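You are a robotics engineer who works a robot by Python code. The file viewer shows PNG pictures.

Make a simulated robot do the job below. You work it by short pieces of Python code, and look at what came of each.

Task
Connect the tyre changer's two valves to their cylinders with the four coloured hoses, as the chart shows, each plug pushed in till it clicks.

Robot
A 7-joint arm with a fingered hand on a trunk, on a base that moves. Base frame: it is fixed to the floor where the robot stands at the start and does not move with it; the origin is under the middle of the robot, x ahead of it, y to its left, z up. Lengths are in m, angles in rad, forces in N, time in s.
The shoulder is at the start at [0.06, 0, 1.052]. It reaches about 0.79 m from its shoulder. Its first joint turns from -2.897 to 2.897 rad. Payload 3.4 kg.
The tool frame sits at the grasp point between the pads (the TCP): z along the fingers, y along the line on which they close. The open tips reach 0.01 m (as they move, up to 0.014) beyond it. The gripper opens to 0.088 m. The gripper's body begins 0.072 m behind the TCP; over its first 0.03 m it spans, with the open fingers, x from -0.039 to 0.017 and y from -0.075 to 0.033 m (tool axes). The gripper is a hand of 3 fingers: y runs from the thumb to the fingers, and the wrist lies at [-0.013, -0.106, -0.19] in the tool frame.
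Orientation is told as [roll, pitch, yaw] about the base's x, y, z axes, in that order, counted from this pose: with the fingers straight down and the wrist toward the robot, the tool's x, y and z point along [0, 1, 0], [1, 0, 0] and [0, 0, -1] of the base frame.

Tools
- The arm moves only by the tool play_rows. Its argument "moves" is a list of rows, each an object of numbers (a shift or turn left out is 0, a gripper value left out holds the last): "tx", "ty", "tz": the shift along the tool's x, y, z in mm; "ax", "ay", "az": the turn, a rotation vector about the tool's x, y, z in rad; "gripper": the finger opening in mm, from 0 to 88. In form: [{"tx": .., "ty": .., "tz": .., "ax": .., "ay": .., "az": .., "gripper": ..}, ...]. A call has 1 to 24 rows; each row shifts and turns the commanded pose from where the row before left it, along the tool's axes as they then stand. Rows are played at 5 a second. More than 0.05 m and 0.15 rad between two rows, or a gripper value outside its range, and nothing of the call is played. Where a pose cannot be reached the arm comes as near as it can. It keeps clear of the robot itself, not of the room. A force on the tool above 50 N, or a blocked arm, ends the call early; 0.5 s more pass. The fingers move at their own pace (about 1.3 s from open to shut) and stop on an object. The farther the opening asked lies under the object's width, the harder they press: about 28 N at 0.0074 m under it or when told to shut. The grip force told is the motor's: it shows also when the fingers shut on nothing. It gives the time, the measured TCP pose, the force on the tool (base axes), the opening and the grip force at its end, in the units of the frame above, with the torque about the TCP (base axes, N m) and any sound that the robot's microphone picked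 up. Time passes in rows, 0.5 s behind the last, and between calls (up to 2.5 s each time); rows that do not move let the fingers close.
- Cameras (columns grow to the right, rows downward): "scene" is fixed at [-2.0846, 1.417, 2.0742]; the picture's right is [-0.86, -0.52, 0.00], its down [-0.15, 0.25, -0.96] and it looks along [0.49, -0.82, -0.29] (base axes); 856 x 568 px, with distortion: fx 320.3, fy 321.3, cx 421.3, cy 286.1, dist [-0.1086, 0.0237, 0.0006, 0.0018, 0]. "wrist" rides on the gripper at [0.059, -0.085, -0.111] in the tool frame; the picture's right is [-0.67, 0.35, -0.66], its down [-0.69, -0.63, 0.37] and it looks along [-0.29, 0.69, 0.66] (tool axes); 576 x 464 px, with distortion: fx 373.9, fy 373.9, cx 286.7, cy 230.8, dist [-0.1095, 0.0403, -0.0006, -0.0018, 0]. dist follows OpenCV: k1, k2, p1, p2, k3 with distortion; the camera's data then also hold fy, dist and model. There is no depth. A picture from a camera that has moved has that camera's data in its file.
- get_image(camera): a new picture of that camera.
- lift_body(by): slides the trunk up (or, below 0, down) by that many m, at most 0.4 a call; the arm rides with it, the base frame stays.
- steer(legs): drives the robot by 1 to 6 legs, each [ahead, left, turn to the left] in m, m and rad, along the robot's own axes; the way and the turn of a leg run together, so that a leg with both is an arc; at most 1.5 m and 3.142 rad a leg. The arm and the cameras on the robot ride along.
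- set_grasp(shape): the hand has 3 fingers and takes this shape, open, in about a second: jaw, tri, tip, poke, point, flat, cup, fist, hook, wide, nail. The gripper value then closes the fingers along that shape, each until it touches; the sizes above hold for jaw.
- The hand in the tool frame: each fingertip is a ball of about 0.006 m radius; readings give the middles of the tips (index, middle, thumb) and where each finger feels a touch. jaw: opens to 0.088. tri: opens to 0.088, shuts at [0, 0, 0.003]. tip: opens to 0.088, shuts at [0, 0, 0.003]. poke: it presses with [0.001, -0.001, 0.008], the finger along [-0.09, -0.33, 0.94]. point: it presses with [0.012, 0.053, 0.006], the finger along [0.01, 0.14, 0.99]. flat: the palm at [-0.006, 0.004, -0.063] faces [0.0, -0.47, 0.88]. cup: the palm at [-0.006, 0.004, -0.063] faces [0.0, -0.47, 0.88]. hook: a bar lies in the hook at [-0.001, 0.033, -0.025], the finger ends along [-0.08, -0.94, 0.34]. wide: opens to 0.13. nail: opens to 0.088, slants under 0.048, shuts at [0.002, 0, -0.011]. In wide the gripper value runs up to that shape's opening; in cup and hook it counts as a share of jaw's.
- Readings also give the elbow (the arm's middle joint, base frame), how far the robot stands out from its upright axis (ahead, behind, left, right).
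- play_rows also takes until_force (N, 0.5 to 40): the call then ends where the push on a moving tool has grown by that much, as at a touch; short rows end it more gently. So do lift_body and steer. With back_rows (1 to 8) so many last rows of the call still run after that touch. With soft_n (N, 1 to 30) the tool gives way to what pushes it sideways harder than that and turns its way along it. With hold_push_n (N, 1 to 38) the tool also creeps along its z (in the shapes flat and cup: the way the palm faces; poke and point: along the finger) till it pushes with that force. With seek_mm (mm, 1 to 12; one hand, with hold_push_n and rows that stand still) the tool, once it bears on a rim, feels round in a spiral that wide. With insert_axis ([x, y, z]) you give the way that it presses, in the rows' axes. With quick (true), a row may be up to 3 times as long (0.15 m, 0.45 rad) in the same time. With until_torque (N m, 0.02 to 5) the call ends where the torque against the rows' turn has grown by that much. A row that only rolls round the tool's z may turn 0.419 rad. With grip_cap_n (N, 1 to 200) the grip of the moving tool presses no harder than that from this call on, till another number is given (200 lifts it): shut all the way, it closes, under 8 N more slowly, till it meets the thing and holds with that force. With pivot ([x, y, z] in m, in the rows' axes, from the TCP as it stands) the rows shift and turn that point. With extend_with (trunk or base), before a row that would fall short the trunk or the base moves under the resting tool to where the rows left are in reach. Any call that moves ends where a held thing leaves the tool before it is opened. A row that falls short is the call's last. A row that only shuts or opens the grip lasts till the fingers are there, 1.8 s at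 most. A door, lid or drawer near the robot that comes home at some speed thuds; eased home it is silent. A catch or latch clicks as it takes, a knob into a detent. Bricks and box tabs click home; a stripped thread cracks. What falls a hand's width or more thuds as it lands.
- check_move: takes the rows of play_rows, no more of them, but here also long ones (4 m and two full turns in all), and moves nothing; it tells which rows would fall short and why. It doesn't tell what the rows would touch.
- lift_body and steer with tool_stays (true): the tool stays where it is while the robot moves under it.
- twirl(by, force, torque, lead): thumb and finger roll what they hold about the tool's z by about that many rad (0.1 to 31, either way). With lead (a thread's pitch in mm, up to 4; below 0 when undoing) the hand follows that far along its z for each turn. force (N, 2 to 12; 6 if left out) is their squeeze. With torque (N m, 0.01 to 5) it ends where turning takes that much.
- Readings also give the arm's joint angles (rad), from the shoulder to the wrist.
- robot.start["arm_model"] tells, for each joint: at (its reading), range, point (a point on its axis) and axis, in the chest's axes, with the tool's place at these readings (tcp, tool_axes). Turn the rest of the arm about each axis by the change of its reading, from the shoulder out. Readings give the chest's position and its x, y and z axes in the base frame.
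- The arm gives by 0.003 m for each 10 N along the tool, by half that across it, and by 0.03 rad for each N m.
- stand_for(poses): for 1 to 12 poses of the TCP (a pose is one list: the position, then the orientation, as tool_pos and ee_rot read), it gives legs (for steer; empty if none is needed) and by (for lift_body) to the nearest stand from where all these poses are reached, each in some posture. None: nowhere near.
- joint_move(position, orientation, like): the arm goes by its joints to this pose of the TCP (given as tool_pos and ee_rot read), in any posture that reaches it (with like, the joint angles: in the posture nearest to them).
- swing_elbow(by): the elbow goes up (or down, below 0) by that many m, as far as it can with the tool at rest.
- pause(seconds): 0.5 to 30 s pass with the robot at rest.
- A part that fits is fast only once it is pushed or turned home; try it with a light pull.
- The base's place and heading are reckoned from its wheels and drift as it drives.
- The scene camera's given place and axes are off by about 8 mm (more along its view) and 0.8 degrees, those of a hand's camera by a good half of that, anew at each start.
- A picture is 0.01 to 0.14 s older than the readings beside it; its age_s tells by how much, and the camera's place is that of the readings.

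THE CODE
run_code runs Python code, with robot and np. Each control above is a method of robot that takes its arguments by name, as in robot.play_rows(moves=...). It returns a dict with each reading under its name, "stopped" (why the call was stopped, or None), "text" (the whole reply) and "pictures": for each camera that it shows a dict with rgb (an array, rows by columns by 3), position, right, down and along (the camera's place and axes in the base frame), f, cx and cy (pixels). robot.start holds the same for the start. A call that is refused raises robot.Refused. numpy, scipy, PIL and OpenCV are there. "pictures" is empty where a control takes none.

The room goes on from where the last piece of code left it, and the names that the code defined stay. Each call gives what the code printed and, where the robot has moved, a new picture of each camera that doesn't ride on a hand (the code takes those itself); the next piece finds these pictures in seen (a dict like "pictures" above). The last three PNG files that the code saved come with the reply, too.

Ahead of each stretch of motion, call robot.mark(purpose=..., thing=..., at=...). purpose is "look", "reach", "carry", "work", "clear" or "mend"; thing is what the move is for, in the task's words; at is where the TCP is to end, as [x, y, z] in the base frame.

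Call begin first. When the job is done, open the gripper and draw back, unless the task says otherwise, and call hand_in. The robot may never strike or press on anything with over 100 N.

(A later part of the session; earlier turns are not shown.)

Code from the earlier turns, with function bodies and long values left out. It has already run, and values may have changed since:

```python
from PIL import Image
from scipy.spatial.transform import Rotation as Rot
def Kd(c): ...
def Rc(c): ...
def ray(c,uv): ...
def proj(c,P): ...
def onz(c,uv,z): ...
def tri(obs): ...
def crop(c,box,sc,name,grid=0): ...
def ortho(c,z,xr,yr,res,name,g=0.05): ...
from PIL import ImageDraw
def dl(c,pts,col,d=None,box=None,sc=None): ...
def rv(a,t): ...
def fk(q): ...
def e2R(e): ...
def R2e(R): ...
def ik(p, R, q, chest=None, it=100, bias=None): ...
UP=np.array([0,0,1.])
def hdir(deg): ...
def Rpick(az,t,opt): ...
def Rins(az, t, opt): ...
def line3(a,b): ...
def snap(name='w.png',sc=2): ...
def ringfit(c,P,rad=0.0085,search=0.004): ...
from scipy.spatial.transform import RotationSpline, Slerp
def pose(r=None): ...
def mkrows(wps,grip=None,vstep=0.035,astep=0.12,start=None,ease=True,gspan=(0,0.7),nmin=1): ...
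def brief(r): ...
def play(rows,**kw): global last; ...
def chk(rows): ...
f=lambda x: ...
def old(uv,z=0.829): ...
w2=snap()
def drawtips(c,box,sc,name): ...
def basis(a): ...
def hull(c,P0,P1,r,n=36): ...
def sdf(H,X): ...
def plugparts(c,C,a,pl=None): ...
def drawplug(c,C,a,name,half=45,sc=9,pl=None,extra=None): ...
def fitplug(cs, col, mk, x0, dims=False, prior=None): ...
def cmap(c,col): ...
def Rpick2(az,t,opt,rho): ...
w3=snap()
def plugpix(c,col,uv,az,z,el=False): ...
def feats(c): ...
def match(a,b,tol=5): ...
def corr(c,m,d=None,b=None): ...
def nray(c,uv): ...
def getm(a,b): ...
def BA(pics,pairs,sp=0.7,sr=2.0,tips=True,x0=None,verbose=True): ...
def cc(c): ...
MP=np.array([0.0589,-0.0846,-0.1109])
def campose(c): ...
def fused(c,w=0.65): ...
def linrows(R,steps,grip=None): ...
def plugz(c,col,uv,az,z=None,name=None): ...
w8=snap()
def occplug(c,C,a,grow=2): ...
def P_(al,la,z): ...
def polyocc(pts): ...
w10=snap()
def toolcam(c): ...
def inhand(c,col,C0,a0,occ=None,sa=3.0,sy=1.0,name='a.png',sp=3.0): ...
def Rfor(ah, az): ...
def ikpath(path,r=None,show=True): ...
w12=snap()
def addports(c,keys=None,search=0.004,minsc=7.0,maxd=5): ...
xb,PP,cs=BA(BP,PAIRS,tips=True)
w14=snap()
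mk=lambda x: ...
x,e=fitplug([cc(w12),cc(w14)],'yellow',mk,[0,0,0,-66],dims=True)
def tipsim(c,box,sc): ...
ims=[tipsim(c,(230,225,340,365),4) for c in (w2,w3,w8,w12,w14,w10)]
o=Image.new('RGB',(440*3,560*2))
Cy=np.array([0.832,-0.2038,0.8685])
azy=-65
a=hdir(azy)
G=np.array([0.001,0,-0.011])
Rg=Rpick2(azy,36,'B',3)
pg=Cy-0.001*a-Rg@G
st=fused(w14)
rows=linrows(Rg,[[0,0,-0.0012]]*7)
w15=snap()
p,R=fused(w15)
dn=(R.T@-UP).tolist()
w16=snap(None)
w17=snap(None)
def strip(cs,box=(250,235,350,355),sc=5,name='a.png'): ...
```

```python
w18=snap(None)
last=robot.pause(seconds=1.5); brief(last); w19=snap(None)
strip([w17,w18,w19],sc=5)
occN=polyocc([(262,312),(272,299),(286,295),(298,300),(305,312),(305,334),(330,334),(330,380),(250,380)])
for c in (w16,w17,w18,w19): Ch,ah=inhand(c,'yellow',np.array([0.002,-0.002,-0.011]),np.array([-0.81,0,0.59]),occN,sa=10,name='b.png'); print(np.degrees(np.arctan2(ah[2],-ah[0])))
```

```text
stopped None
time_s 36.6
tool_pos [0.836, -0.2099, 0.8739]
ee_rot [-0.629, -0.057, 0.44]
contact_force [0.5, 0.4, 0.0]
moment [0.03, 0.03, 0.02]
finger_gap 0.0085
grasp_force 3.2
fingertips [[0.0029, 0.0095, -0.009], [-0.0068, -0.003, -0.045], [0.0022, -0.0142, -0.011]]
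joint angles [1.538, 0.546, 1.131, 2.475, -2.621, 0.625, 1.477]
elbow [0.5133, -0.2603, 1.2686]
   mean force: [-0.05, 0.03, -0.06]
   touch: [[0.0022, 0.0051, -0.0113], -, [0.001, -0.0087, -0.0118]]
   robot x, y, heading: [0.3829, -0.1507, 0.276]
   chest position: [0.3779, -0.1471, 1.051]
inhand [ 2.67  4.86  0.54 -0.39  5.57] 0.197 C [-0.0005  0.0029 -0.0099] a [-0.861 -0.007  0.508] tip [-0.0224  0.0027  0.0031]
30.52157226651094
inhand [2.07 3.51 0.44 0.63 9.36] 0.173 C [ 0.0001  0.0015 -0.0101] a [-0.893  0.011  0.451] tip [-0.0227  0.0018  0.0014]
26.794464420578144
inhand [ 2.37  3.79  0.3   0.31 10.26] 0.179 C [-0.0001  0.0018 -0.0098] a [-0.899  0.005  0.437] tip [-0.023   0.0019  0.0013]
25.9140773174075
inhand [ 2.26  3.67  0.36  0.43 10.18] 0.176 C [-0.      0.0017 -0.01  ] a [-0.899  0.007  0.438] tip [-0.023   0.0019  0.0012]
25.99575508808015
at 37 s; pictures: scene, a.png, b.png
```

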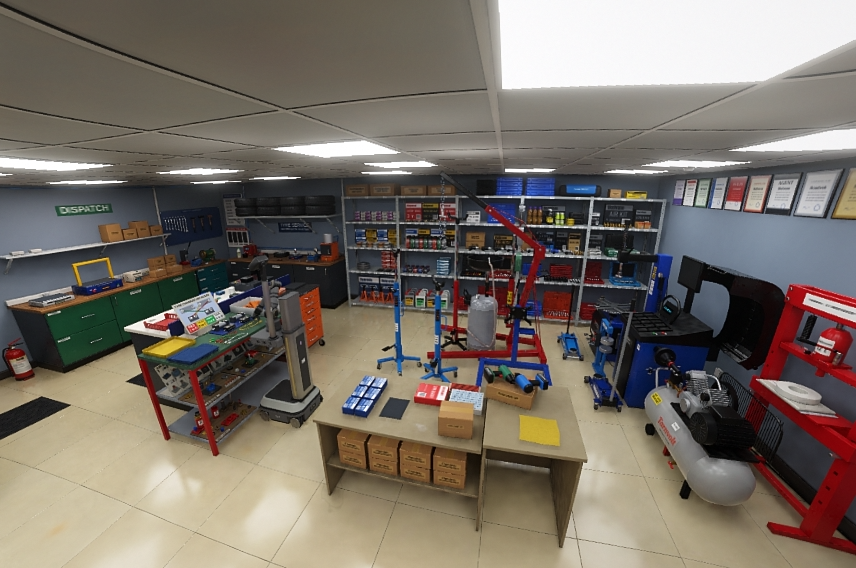

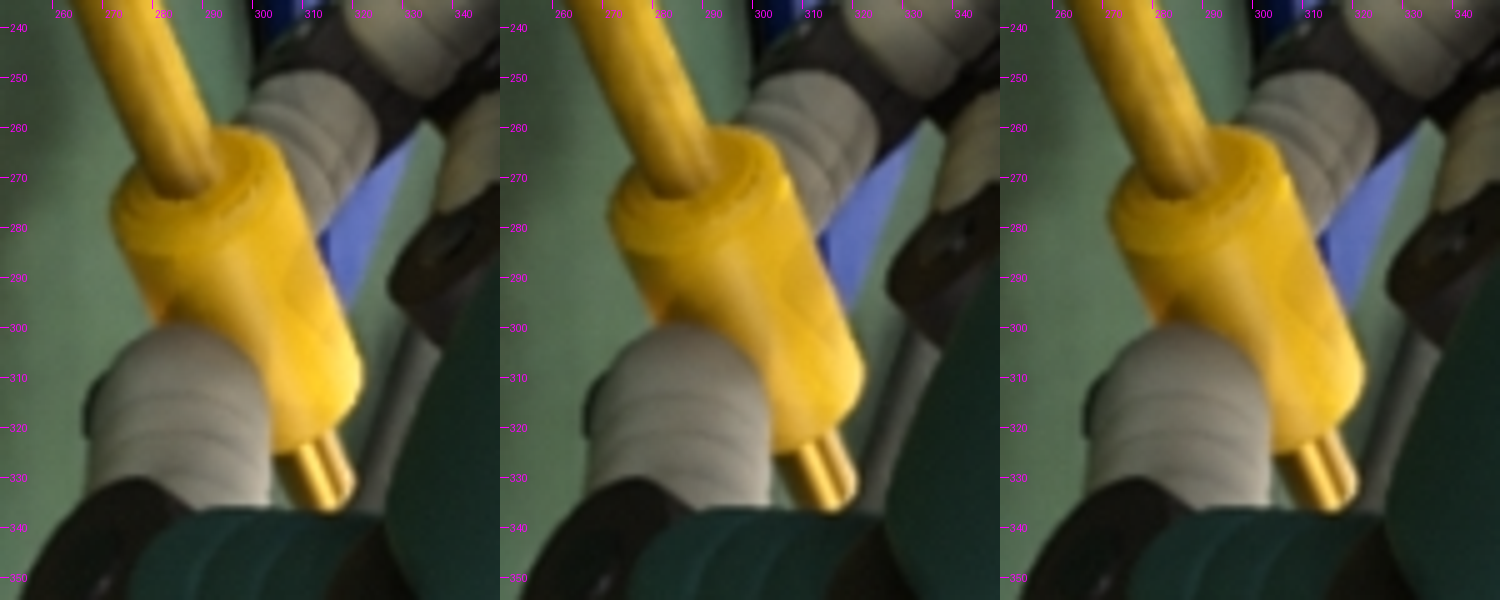

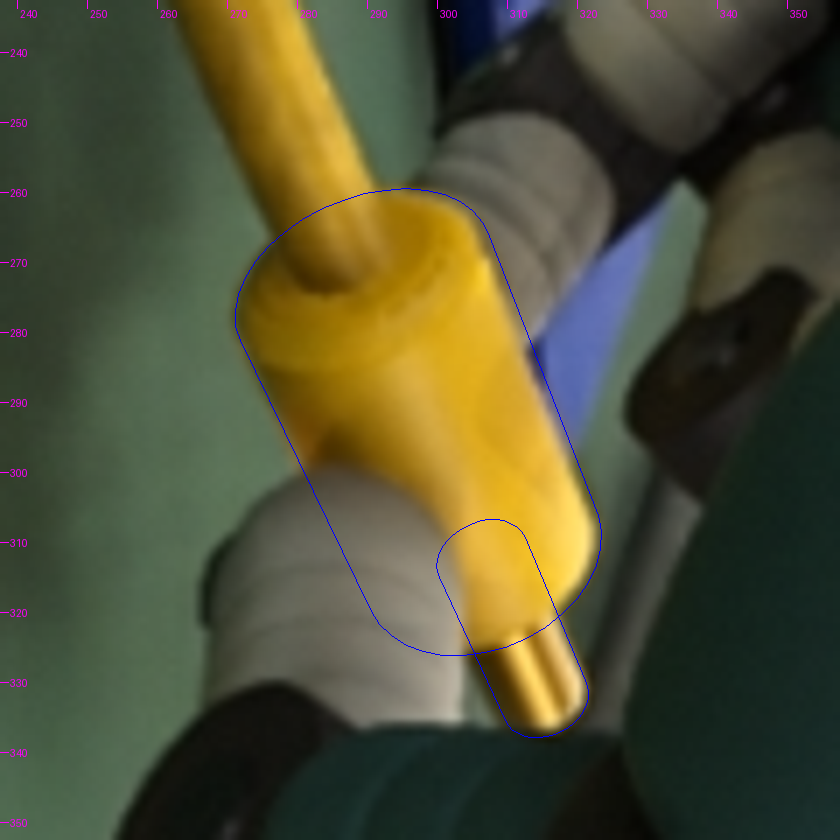

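```python
PL=dict(rb=0.007,lb=0.0222,rp=0.0027,lp=0.0135)
play([dict(gripper=0.0)]*3,grip_cap_n=12); w20=snap(None)
strip([w19,w20],sc=7)
def ih(c,col='yellow',occ=None,opt='B',t=30,name='b.png'):
    tp=np.array(c['r']['fingertips']); G=(tp[0]+tp[2])/2
    a0=np.array([(-1 if opt=='B' else 1)*np.cos(np.radians(t)),0,np.sin(np.radians(t))])
    C,a=inhand(c,col,G,a0,occN if occ is None else occ,sa=10,sy=0.2,name=name); print('lean',np.degrees(np.arctan2(a[2],abs(a[0]))).round(1),'G',G); return C,a
ih(w19); Ch,ah=ih(w20)
```

```text
stopped None
time_s 37.4
tool_pos [0.836, -0.2099, 0.8739]
ee_rot [-0.629, -0.057, 0.44]
contact_force [0.5, 0.1, 0.6]
moment [0.0, 0.0, 0.01]
finger_gap 0.0077
grasp_force 5.4
fingertips [[0.0029, 0.0095, -0.009], [-0.0076, -0.0037, -0.0478], [0.0016, -0.0131, -0.0113]]
joint angles [1.538, 0.546, 1.131, 2.475, -2.621, 0.625, 1.477]
elbow [0.5133, -0.2603, 1.2686]
   mean force: [0.1, 0.15, -0.13]
   touch: [[0.0024, 0.0054, -0.0108], -, [0.0022, -0.0089, -0.0138]]
   joints allow a turn about the tool's z of: [1.92, -5.585]
   robot x, y, heading: [0.3829, -0.1507, 0.276]
   chest position: [0.3779, -0.1471, 1.051]
inhand [-2.32  0.12  3.81  1.21  3.44] 0.163 C [ 0.0027 -0.0022 -0.0145] a [-0.894  0.021  0.447] tip [-0.0193 -0.0017 -0.0035]
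lean 26.6 G [ 0.00255 -0.00235 -0.01   ]
inhand [-2.57  0.1   3.6   0.35  3.74] 0.153 C [ 0.0027 -0.0017 -0.0146] a [-0.897  0.006  0.443] tip [-0.0194 -0.0015 -0.0037]
lean 26.3 G [ 0.00225 -0.0018  -0.01015]
at 37 s; pictures: scene, a.png, b.png
```

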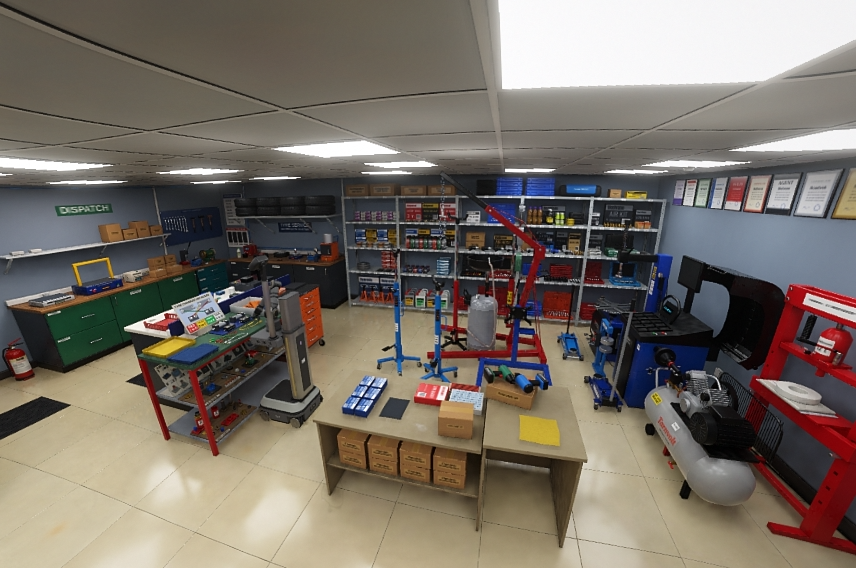

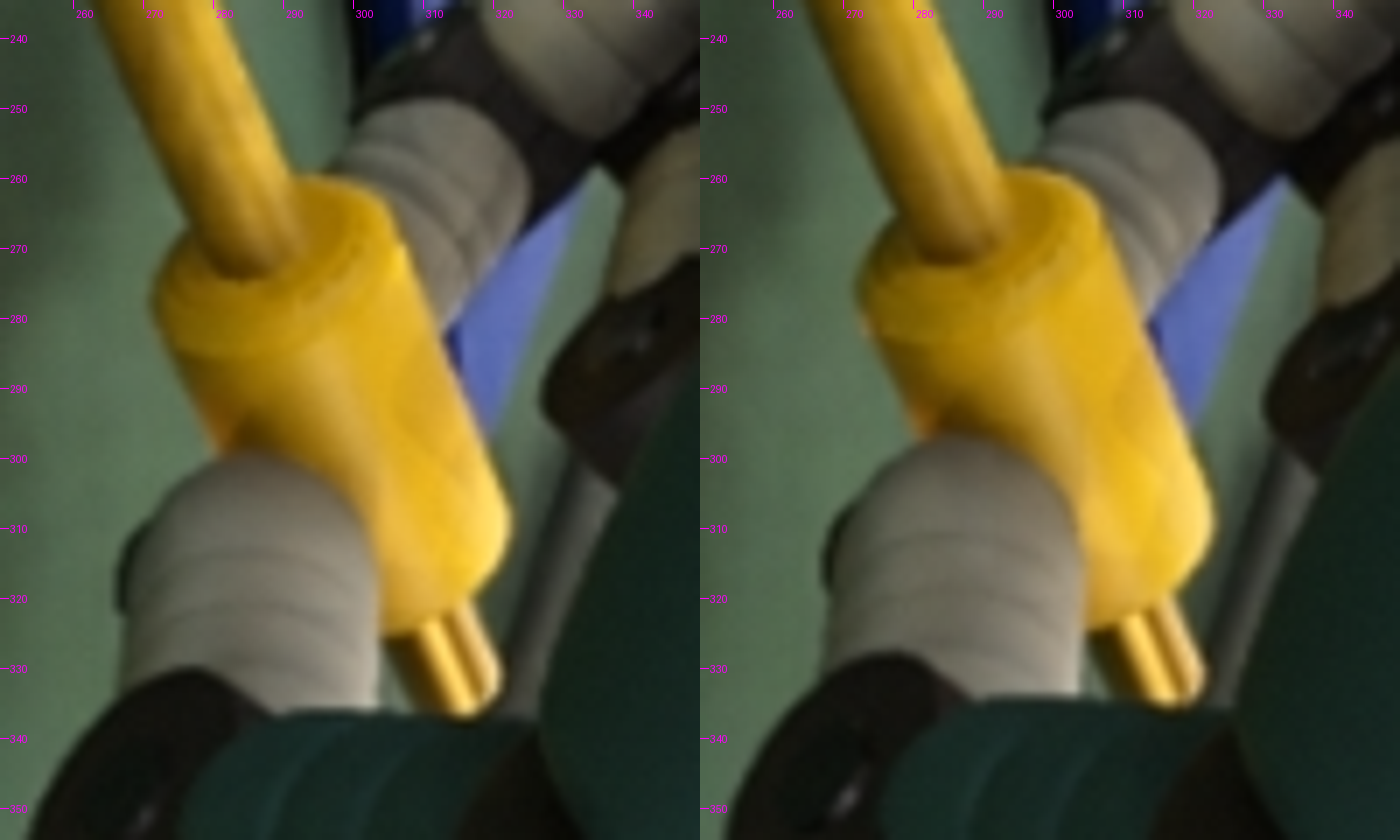

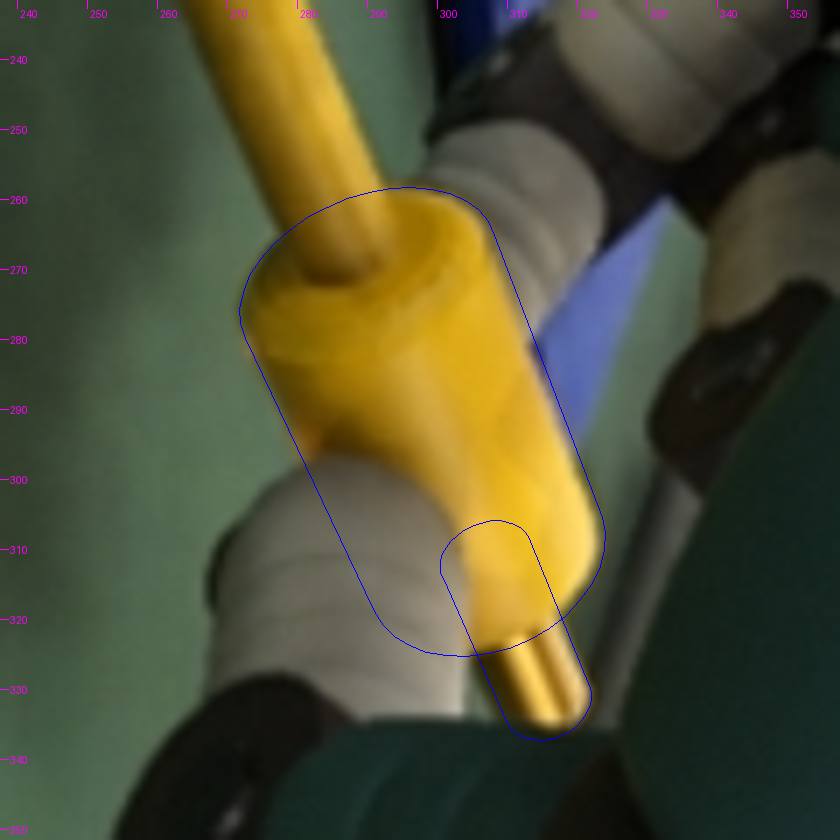

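```python
p,R=fused(w20)
Ri=Rfor(ah,-115+16); tip=Ch+ah*0.0246
pe=PP['p2']+[0,0,0.02]-Ri@tip
Rm=Slerp([0,1],Rot.from_matrix([R,Ri]))([0.1,0.5]).as_matrix()
rows=mkrows([(p+[0,0.008,0.025],Rm[0]),(np.array([0.835,-0.13,0.96]),Rm[1])],start=(p,R),vstep=0.02,astep=0.1); chk(rows)
robot.mark(purpose='carry',thing='yellow hose plug to port 2',at=(pe-[0,0,0.02]).tolist())
play(rows); w21=snap(); Ch,ah=ih(w21)
```

```text
12 every row is in reach
fingertips at the last pose, as now bent (base frame): [[0.842, -0.128, 0.972], [0.827, -0.149, 1.004], [0.82, -0.132, 0.97]]
stopped None
time_s 40.4
tool_pos [0.8343, -0.1294, 0.96]
ee_rot [0.251, -0.162, 0.116]
contact_force [-0.8, 0.7, -0.4]
moment [0.0, -0.02, 0.0]
finger_gap 0.0
grasp_force 8.6
fingertips [[0.0053, 0.0004, -0.0115], [-0.0071, -0.0014, -0.0501], [0.0022, -0.0071, -0.0118]]
joint angles [2.072, 0.305, 1.606, 2.337, -2.154, -0.222, 1.883]
elbow [0.4544, -0.2167, 1.2997]
   touch: [-, [-0.0077, 0.0019, -0.0264], [0.0028, -0.0035, -0.0145]]
   joints allow a turn about the tool's z of: [0.175, -5.585]
   robot x, y, heading: [0.3829, -0.1507, 0.276]
   chest position: [0.3778, -0.147, 1.0508]
inhand [-13.38  -1.06   9.66  21.7   17.13] 0.304 C [ 0.0105 -0.0044 -0.0267] a [-0.915  0.341  0.217] tip [-0.012   0.004  -0.0214]
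lean 13.4 G [ 0.00375 -0.00335 -0.01165]
at 40 s; pictures: scene, w.png, b.png
```

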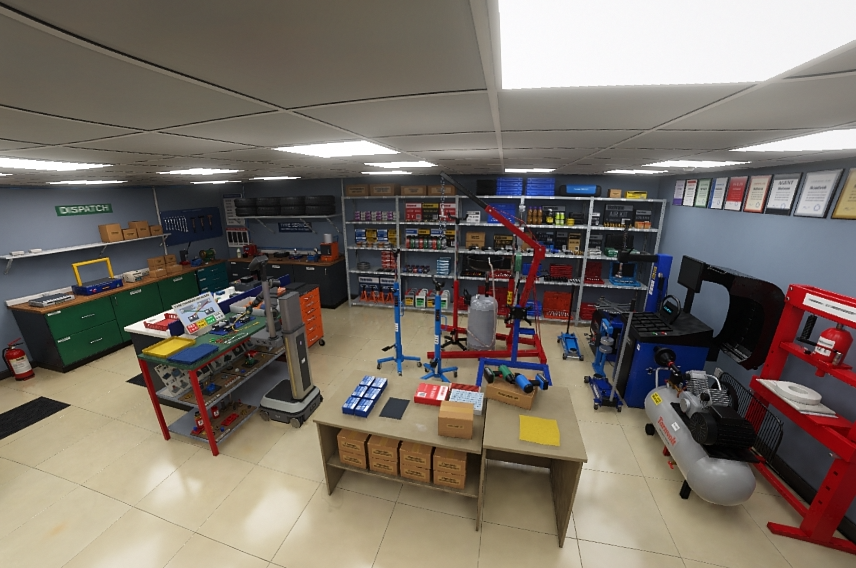

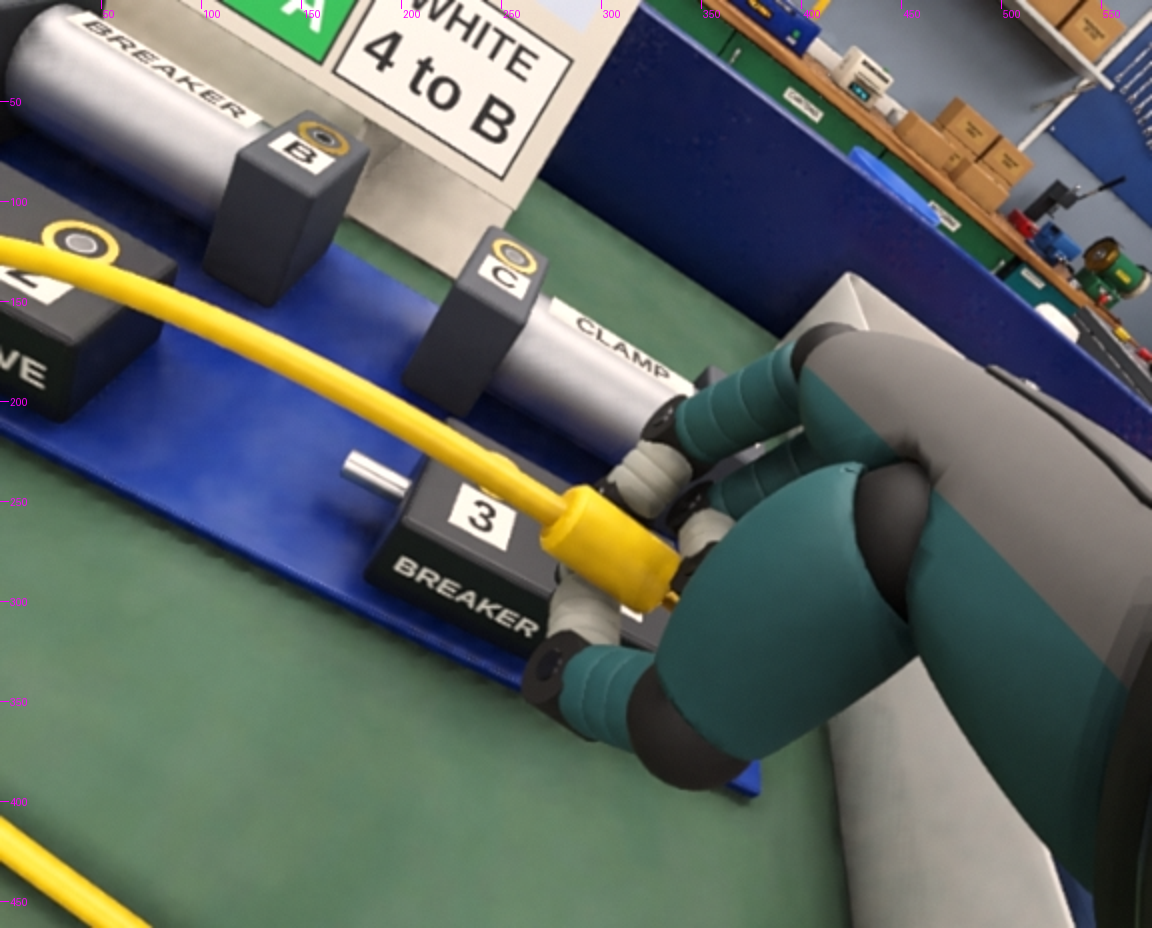

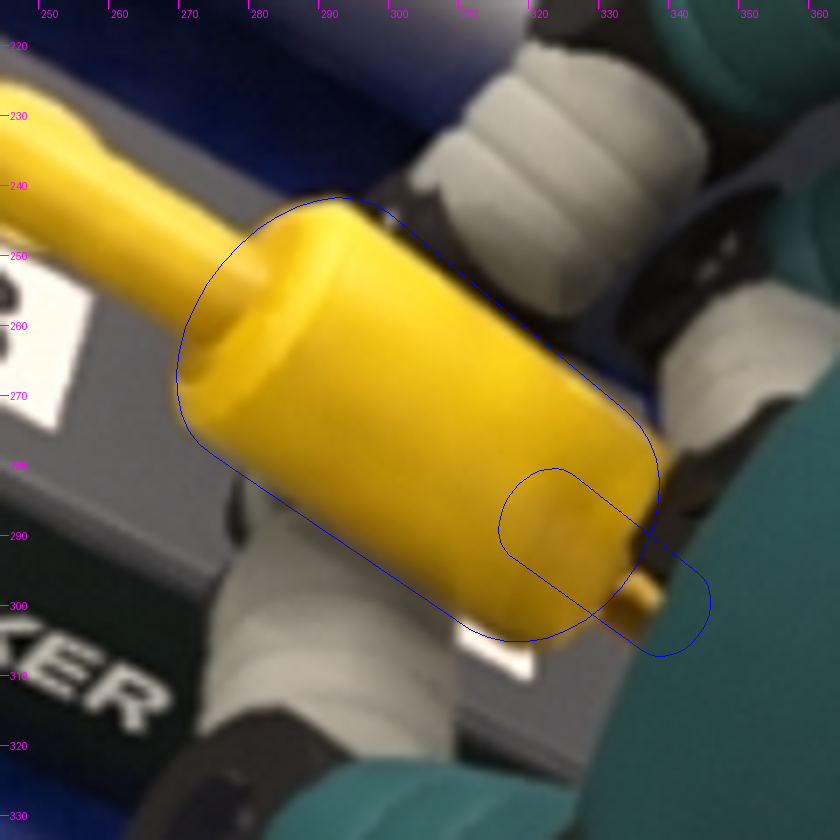

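```python
addports(w21,['B','C'])
sc_=robot.get_image(camera='scene')['pictures']['scene']
crop(sc_,(205,285,285,350),14,'a.png',10)
w22=snap()
```

```text
B [161.4  68.5] [1.2 0.6] 8.77 8.5 True
C [256.9 127.6] [0.9 0.4] 8.74 8.3 True
at 44 s; pictures: a.png, w.png
```

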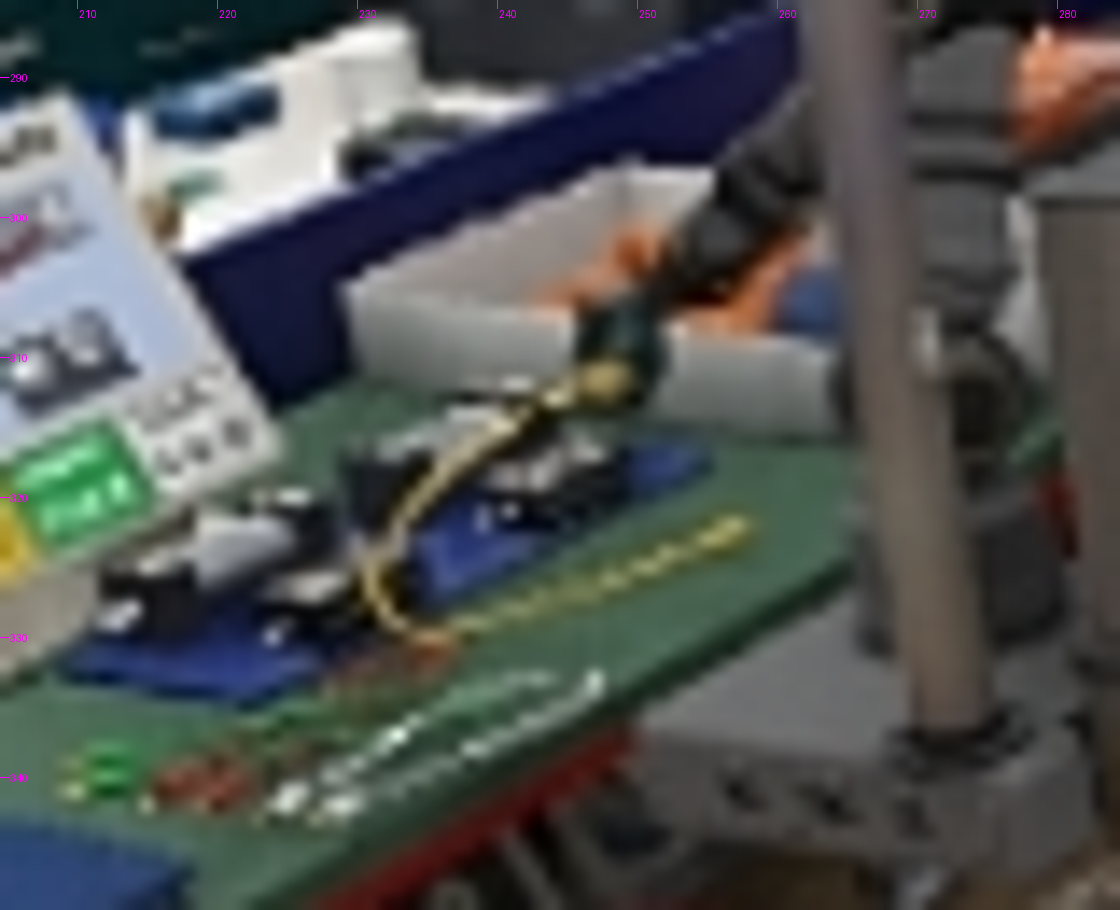

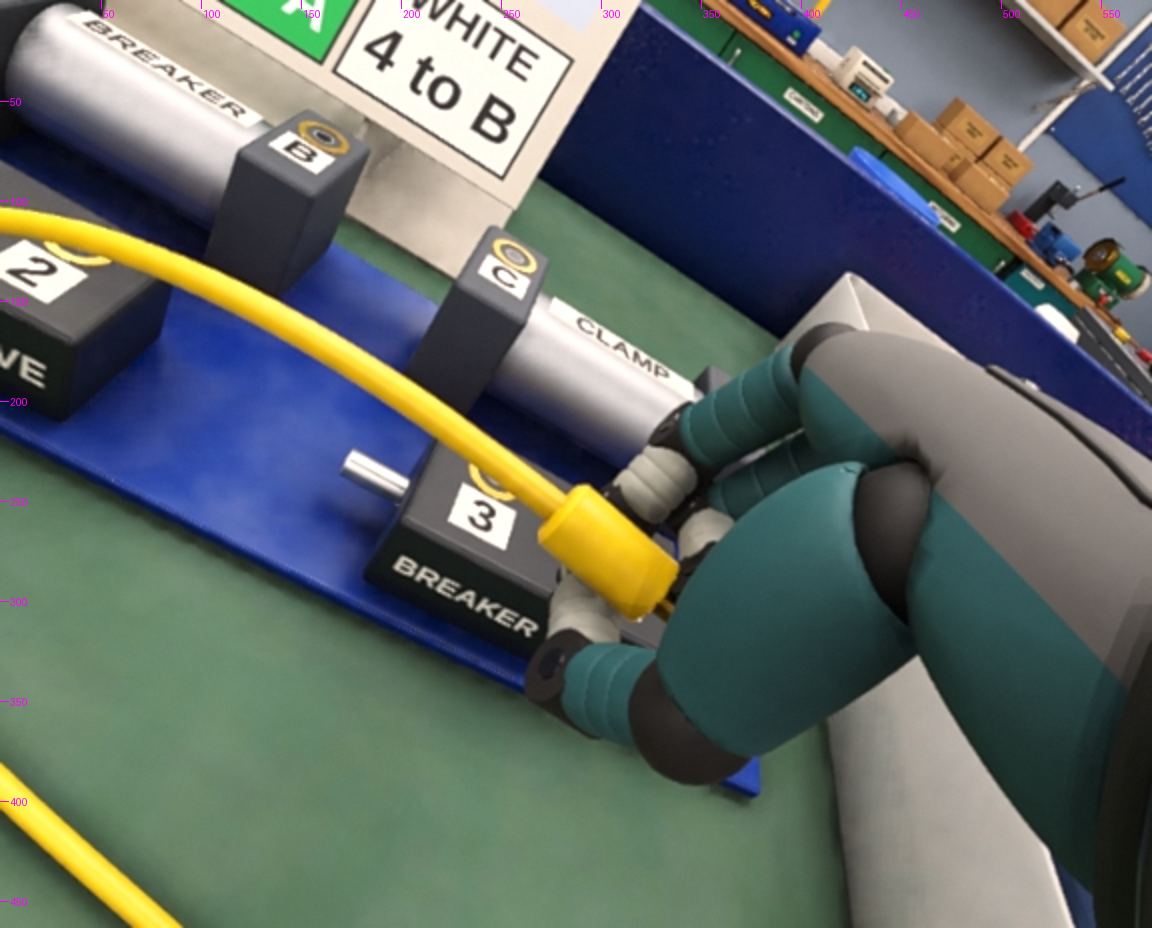

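```python
p,R=fused(w22)
Rg=Rpick2(-72,22,'B',3)
pe=np.array([0.828,-0.205,0.868])-Rg@G
rows=mkrows([(pe+[0,0.012,0.03],Slerp([0,1],Rot.from_matrix([R,Rg]))(0.85).as_matrix()),(pe+[0,0,0.003],Rg)],start=(p,R),vstep=0.02,astep=0.1); chk(rows)
robot.mark(purpose='mend',thing='yellow hose plug',at=pe.tolist())
play(rows); w23=snap()
```

```text
10 every row is in reach
fingertips at the last pose, as now bent (base frame): [[0.83, -0.203, 0.87], [0.823, -0.199, 0.91], [0.822, -0.206, 0.87]]
stopped stopped in row 9: the held thing left the tool; the commanded pose is now the measured one
time_s 48.2
tool_pos [0.8301, -0.1927, 0.8932]
ee_rot [-0.254, -0.085, 0.282]
contact_force [0.0, 0.6, -0.5]
moment [-0.04, 0.04, 0.03]
finger_gap 0.0
grasp_force 7.4
fingertips [[0.0056, 0.0009, -0.0107], [-0.007, -0.002, -0.0489], [0.002, -0.0067, -0.0122]]
joint angles [1.707, 0.382, 1.248, 2.398, -2.388, 0.194, 1.641]
elbow [0.4842, -0.2327, 1.2916]
   touch: [-, [-0.007, -0.0023, -0.0287], -]
   joints allow a turn about the tool's z of: [4.014, -5.585]
   robot x, y, heading: [0.3829, -0.1507, 0.276]
   chest position: [0.3777, -0.147, 1.0509]
   stopped in row 9: the held thing left the tool; the commanded pose is now the measured one
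at 48 s; pictures: scene, w.png
```

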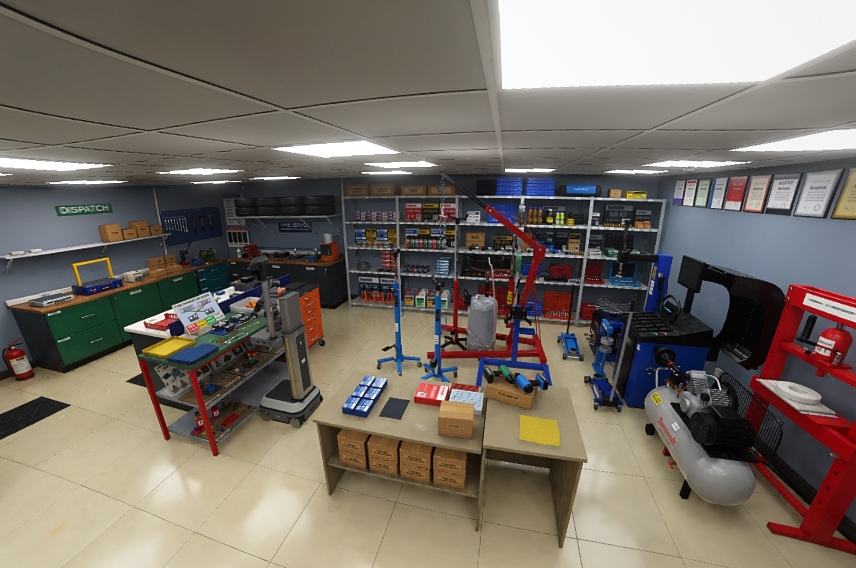

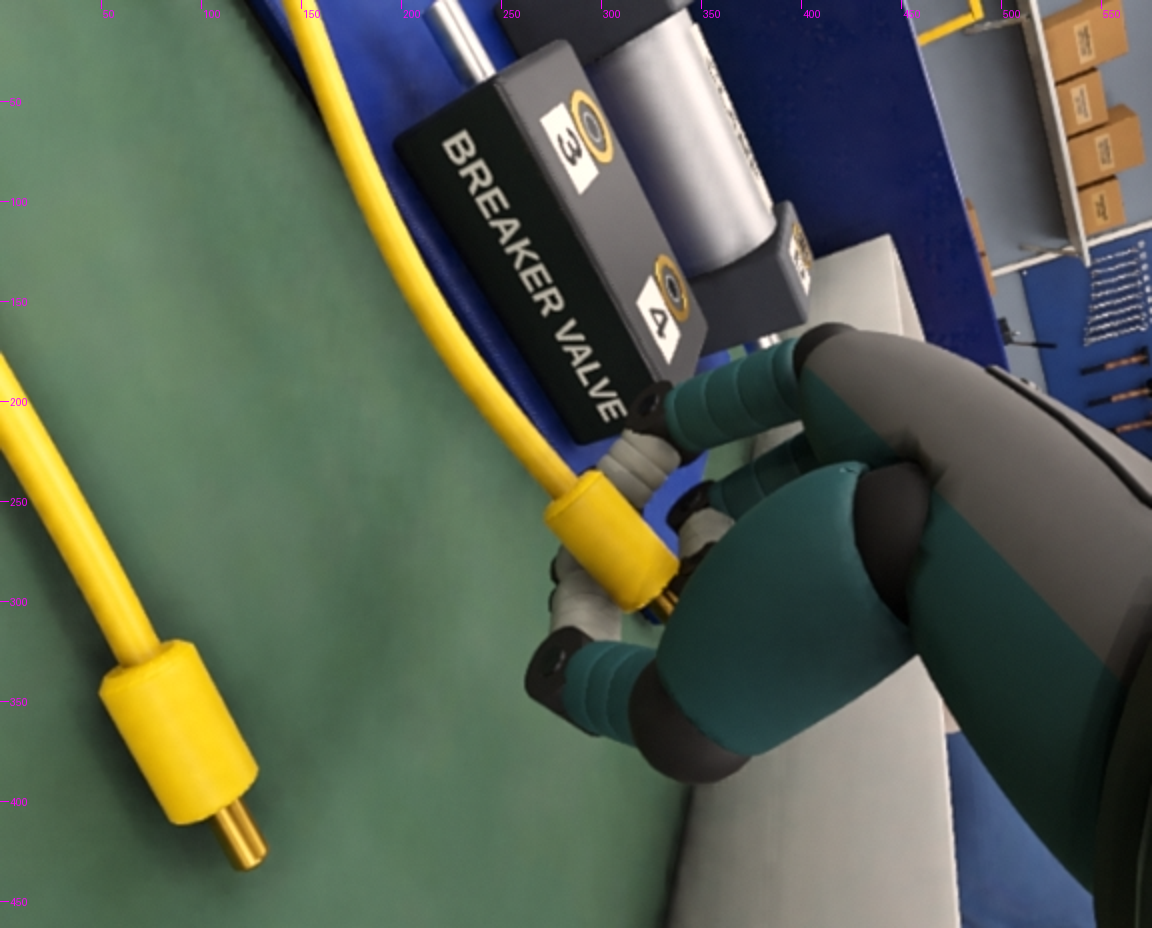

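```python
p,R=fused(w23)
rows=mkrows([(pe+[0,0,0.003],Rg)],start=(p,R),vstep=0.015,astep=0.1)
play(rows)
if not last['stopped']:
    rows=[dict(gripper=30.0)]+linrows(Rg,[[0,0,0.008],[0,0,0.018],[0,0,0.018],[0,0,0.008]])
    play(rows)
w24=snap()
```

```text
stopped None
time_s 49.7
tool_pos [0.8292, -0.2096, 0.8607]
ee_rot [-0.378, -0.049, 0.314]
contact_force [-0.4, -0.3, 0.5]
moment [-0.01, 0.01, 0.0]
finger_gap 0.0
grasp_force 10.3
fingertips [[0.0044, 0.0016, -0.0114], [-0.007, -0.002, -0.0489], [0.0007, -0.0056, -0.0127]]
joint angles [1.569, 0.529, 1.105, 2.41, -2.482, 0.405, 1.546]
elbow [0.5072, -0.2614, 1.2721]
   joints allow a turn about the tool's z of: [2.094, -5.585]
   robot x, y, heading: [0.3829, -0.1507, 0.276]
   chest position: [0.3779, -0.1471, 1.0509]
stopped None
time_s 51.8
tool_pos [0.8284, -0.2094, 0.913]
ee_rot [-0.378, -0.049, 0.314]
contact_force [0.3, -0.1, 0.3]
moment [0.0, 0.01, -0.03]
finger_gap 0.0302
grasp_force 0.1
fingertips [[0.0015, 0.0213, -0.0115], [-0.0068, -0.0032, -0.0408], [0.0021, -0.0218, -0.012]]
joint angles [1.772, 0.22, 1.311, 2.403, -2.344, 0.145, 1.597]
elbow [0.4725, -0.1956, 1.304]
   joints allow a turn about the tool's z of: [4.189, -5.585]
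   robot x, y, heading: [0.3829, -0.1507, 0.276]
   chest position: [0.3778, -0.147, 1.0509]
at 52 s; pictures: scene, w.png
```

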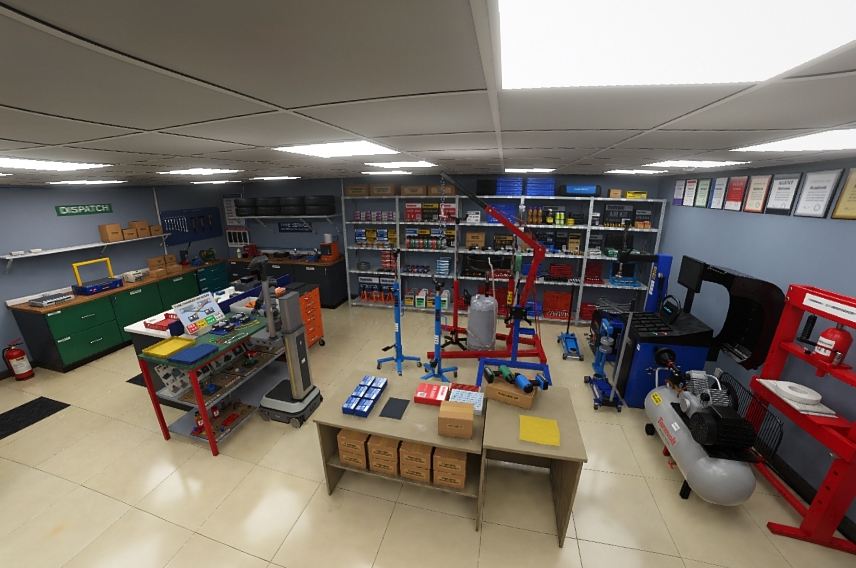

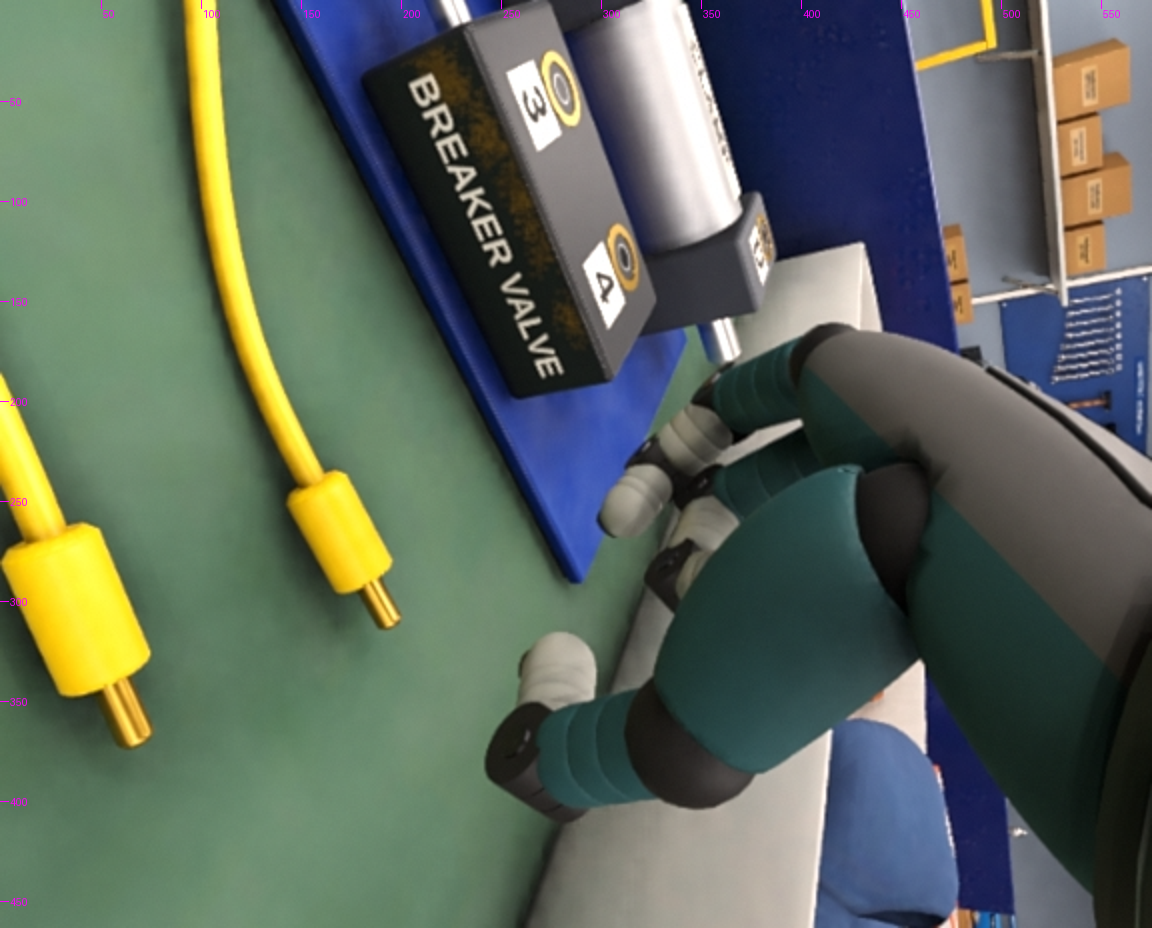

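```python
def adir(az,el): return hdir(az)*np.cos(np.radians(el))+UP*np.sin(np.radians(el))
def plugfree(cs,col,C0,az,el=0,name='a.png',sz=None,sel=None):
    cs=cs if isinstance(cs,list) else [cs]
    v,e1,e2=basis(C0-cs[-1]['position'])
    mk=lambda x:[(C0+(x[0]*e1+x[1]*e2+2*x[2]*v)*1e-3,adir(x[3],x[4]))]*len(cs)
    def pr(x):
        o=[0.0]
        if sz: o.append((mk(x)[0][0][2]-0.8688)/sz*0.6)
        if sel: o.append((x[4]-el)/sel*0.6)
        return np.array(o)
    x,e=fitplug(cs,col,mk,[0,0,0,az,el],prior=pr); C,a=mk(x)[0]
    if name: drawplug(cs[-1],C,a,name,60,7)
    print('plug',C.round(4),'az',x[3].round(1),'el',x[4].round(1),'err',round(e,3)); return C,x[3],x[4]
w25=snap(None); c=cc(w25)
Cy,azy,el=plugfree(c,'yellow',onz(c,(170,266),0.869),-68)
Cn,azn,eln=plugfree(c,'yellow',onz(c,(38,304),0.885),-85,name='b.png')
addports(w25,['p3','p4'])
```

```text
plug [ 0.8184 -0.1838  0.8745] az -79.5 el -0.3 err 0.089
plug [ 0.7657 -0.172   0.8727] az -88.2 el -8.2 err 0.105
p3 [280.4  43.9] [ 1.5 -0.7] 8.89 8.9 True
p4 [311.6 128.2] [ 1.1 -1.1] 8.81 8.6 True
at 52 s; pictures: a.png, b.png
```

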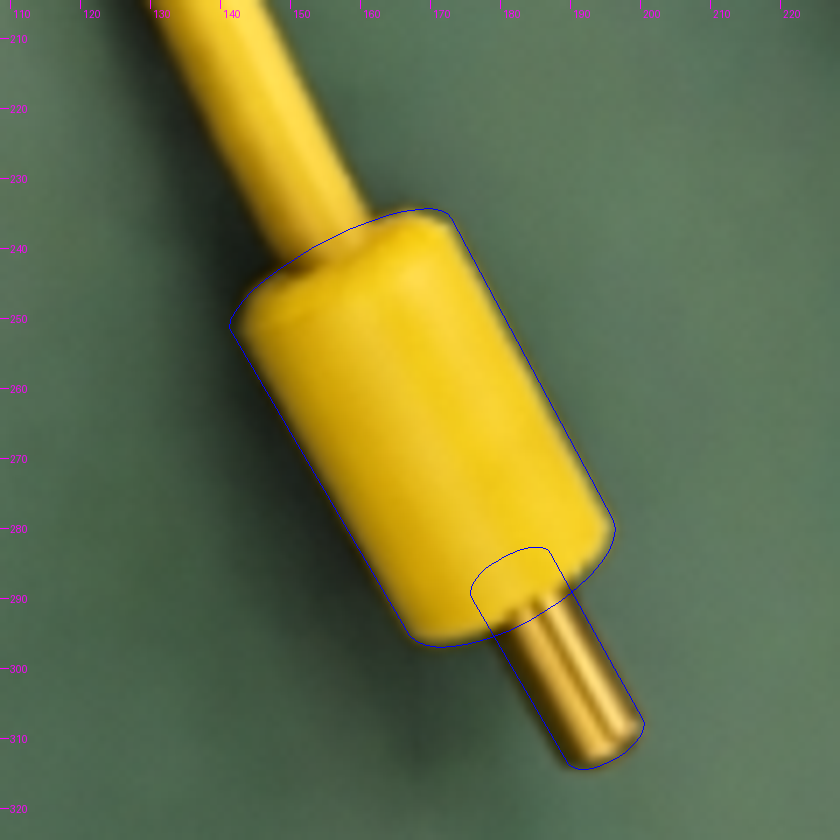

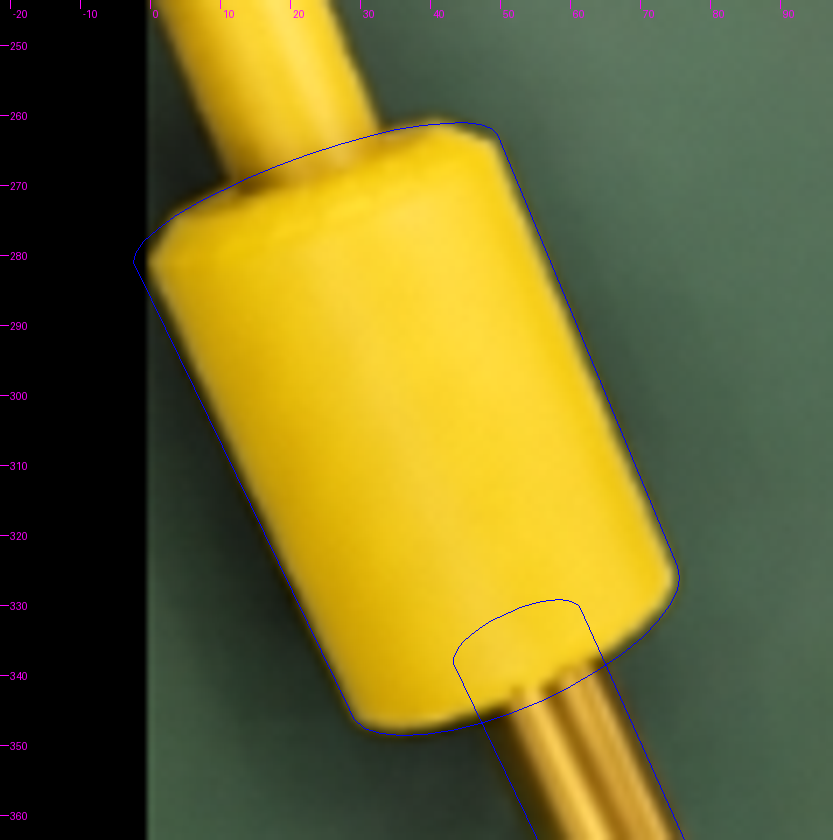

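```python
PL=dict(rb=0.0072,lb=0.0232,rp=0.0027,lp=0.0138)
Cy,azy,el=plugfree(c,'yellow',onz(c,(170,266),0.869),-75,el=2,sz=0.0001,sel=0.5,name=None)
a=hdir(azy); nrm=np.cross(UP,a)
last=robot.set_grasp(shape='jaw')
Rg=Rpick2(azy,25,'B',5)
pg=Cy-0.005*a; pg[2]=0.8724
rows=mkrows([(pg+[0,0,0.016],Rg)],start=fused(w25),grip=23,gspan=(0,1),vstep=0.012,astep=0.1,nmin=5); chk(rows)
play(rows); w26=snap(); c=cc(w26)
Cy,azy,el=plugfree(c,'yellow',Cy,azy,el=2,sz=0.0003,sel=1)
```

```text
plug [ 0.8233 -0.1857  0.8691] az -81.1 el 1.7 err 0.122
6 every row is in reach
fingertips at the last pose, as now bent (base frame): [[0.868, -0.171, 0.887], [0.87, -0.183, 0.893], [0.775, -0.187, 0.882]]
stopped None
time_s 54.9
tool_pos [0.8233, -0.1795, 0.8883]
ee_rot [-0.44, -0.087, 0.153]
contact_force [0.8, 0.9, -0.5]
moment [0.0, -0.01, -0.01]
finger_gap 0.0224
grasp_force 0.0
fingertips [[0.0054, 0.0168, 0.0043], [-0.0084, 0.0175, 0.0029], [-0.0006, -0.0188, 0.0028]]
joint angles [1.435, 0.342, 1.182, 2.473, -2.208, 0.569, 1.656]
elbow [0.5067, -0.2072, 1.2932]
   joints allow a turn about the tool's z of: [1.92, -0.349]
   robot x, y, heading: [0.3829, -0.1507, 0.276]
   chest position: [0.3779, -0.147, 1.0508]
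plug [ 0.8225 -0.1823  0.869 ] az -61.1 el -18.3 err 0.556
at 55 s; pictures: scene, w.png, a.png
```

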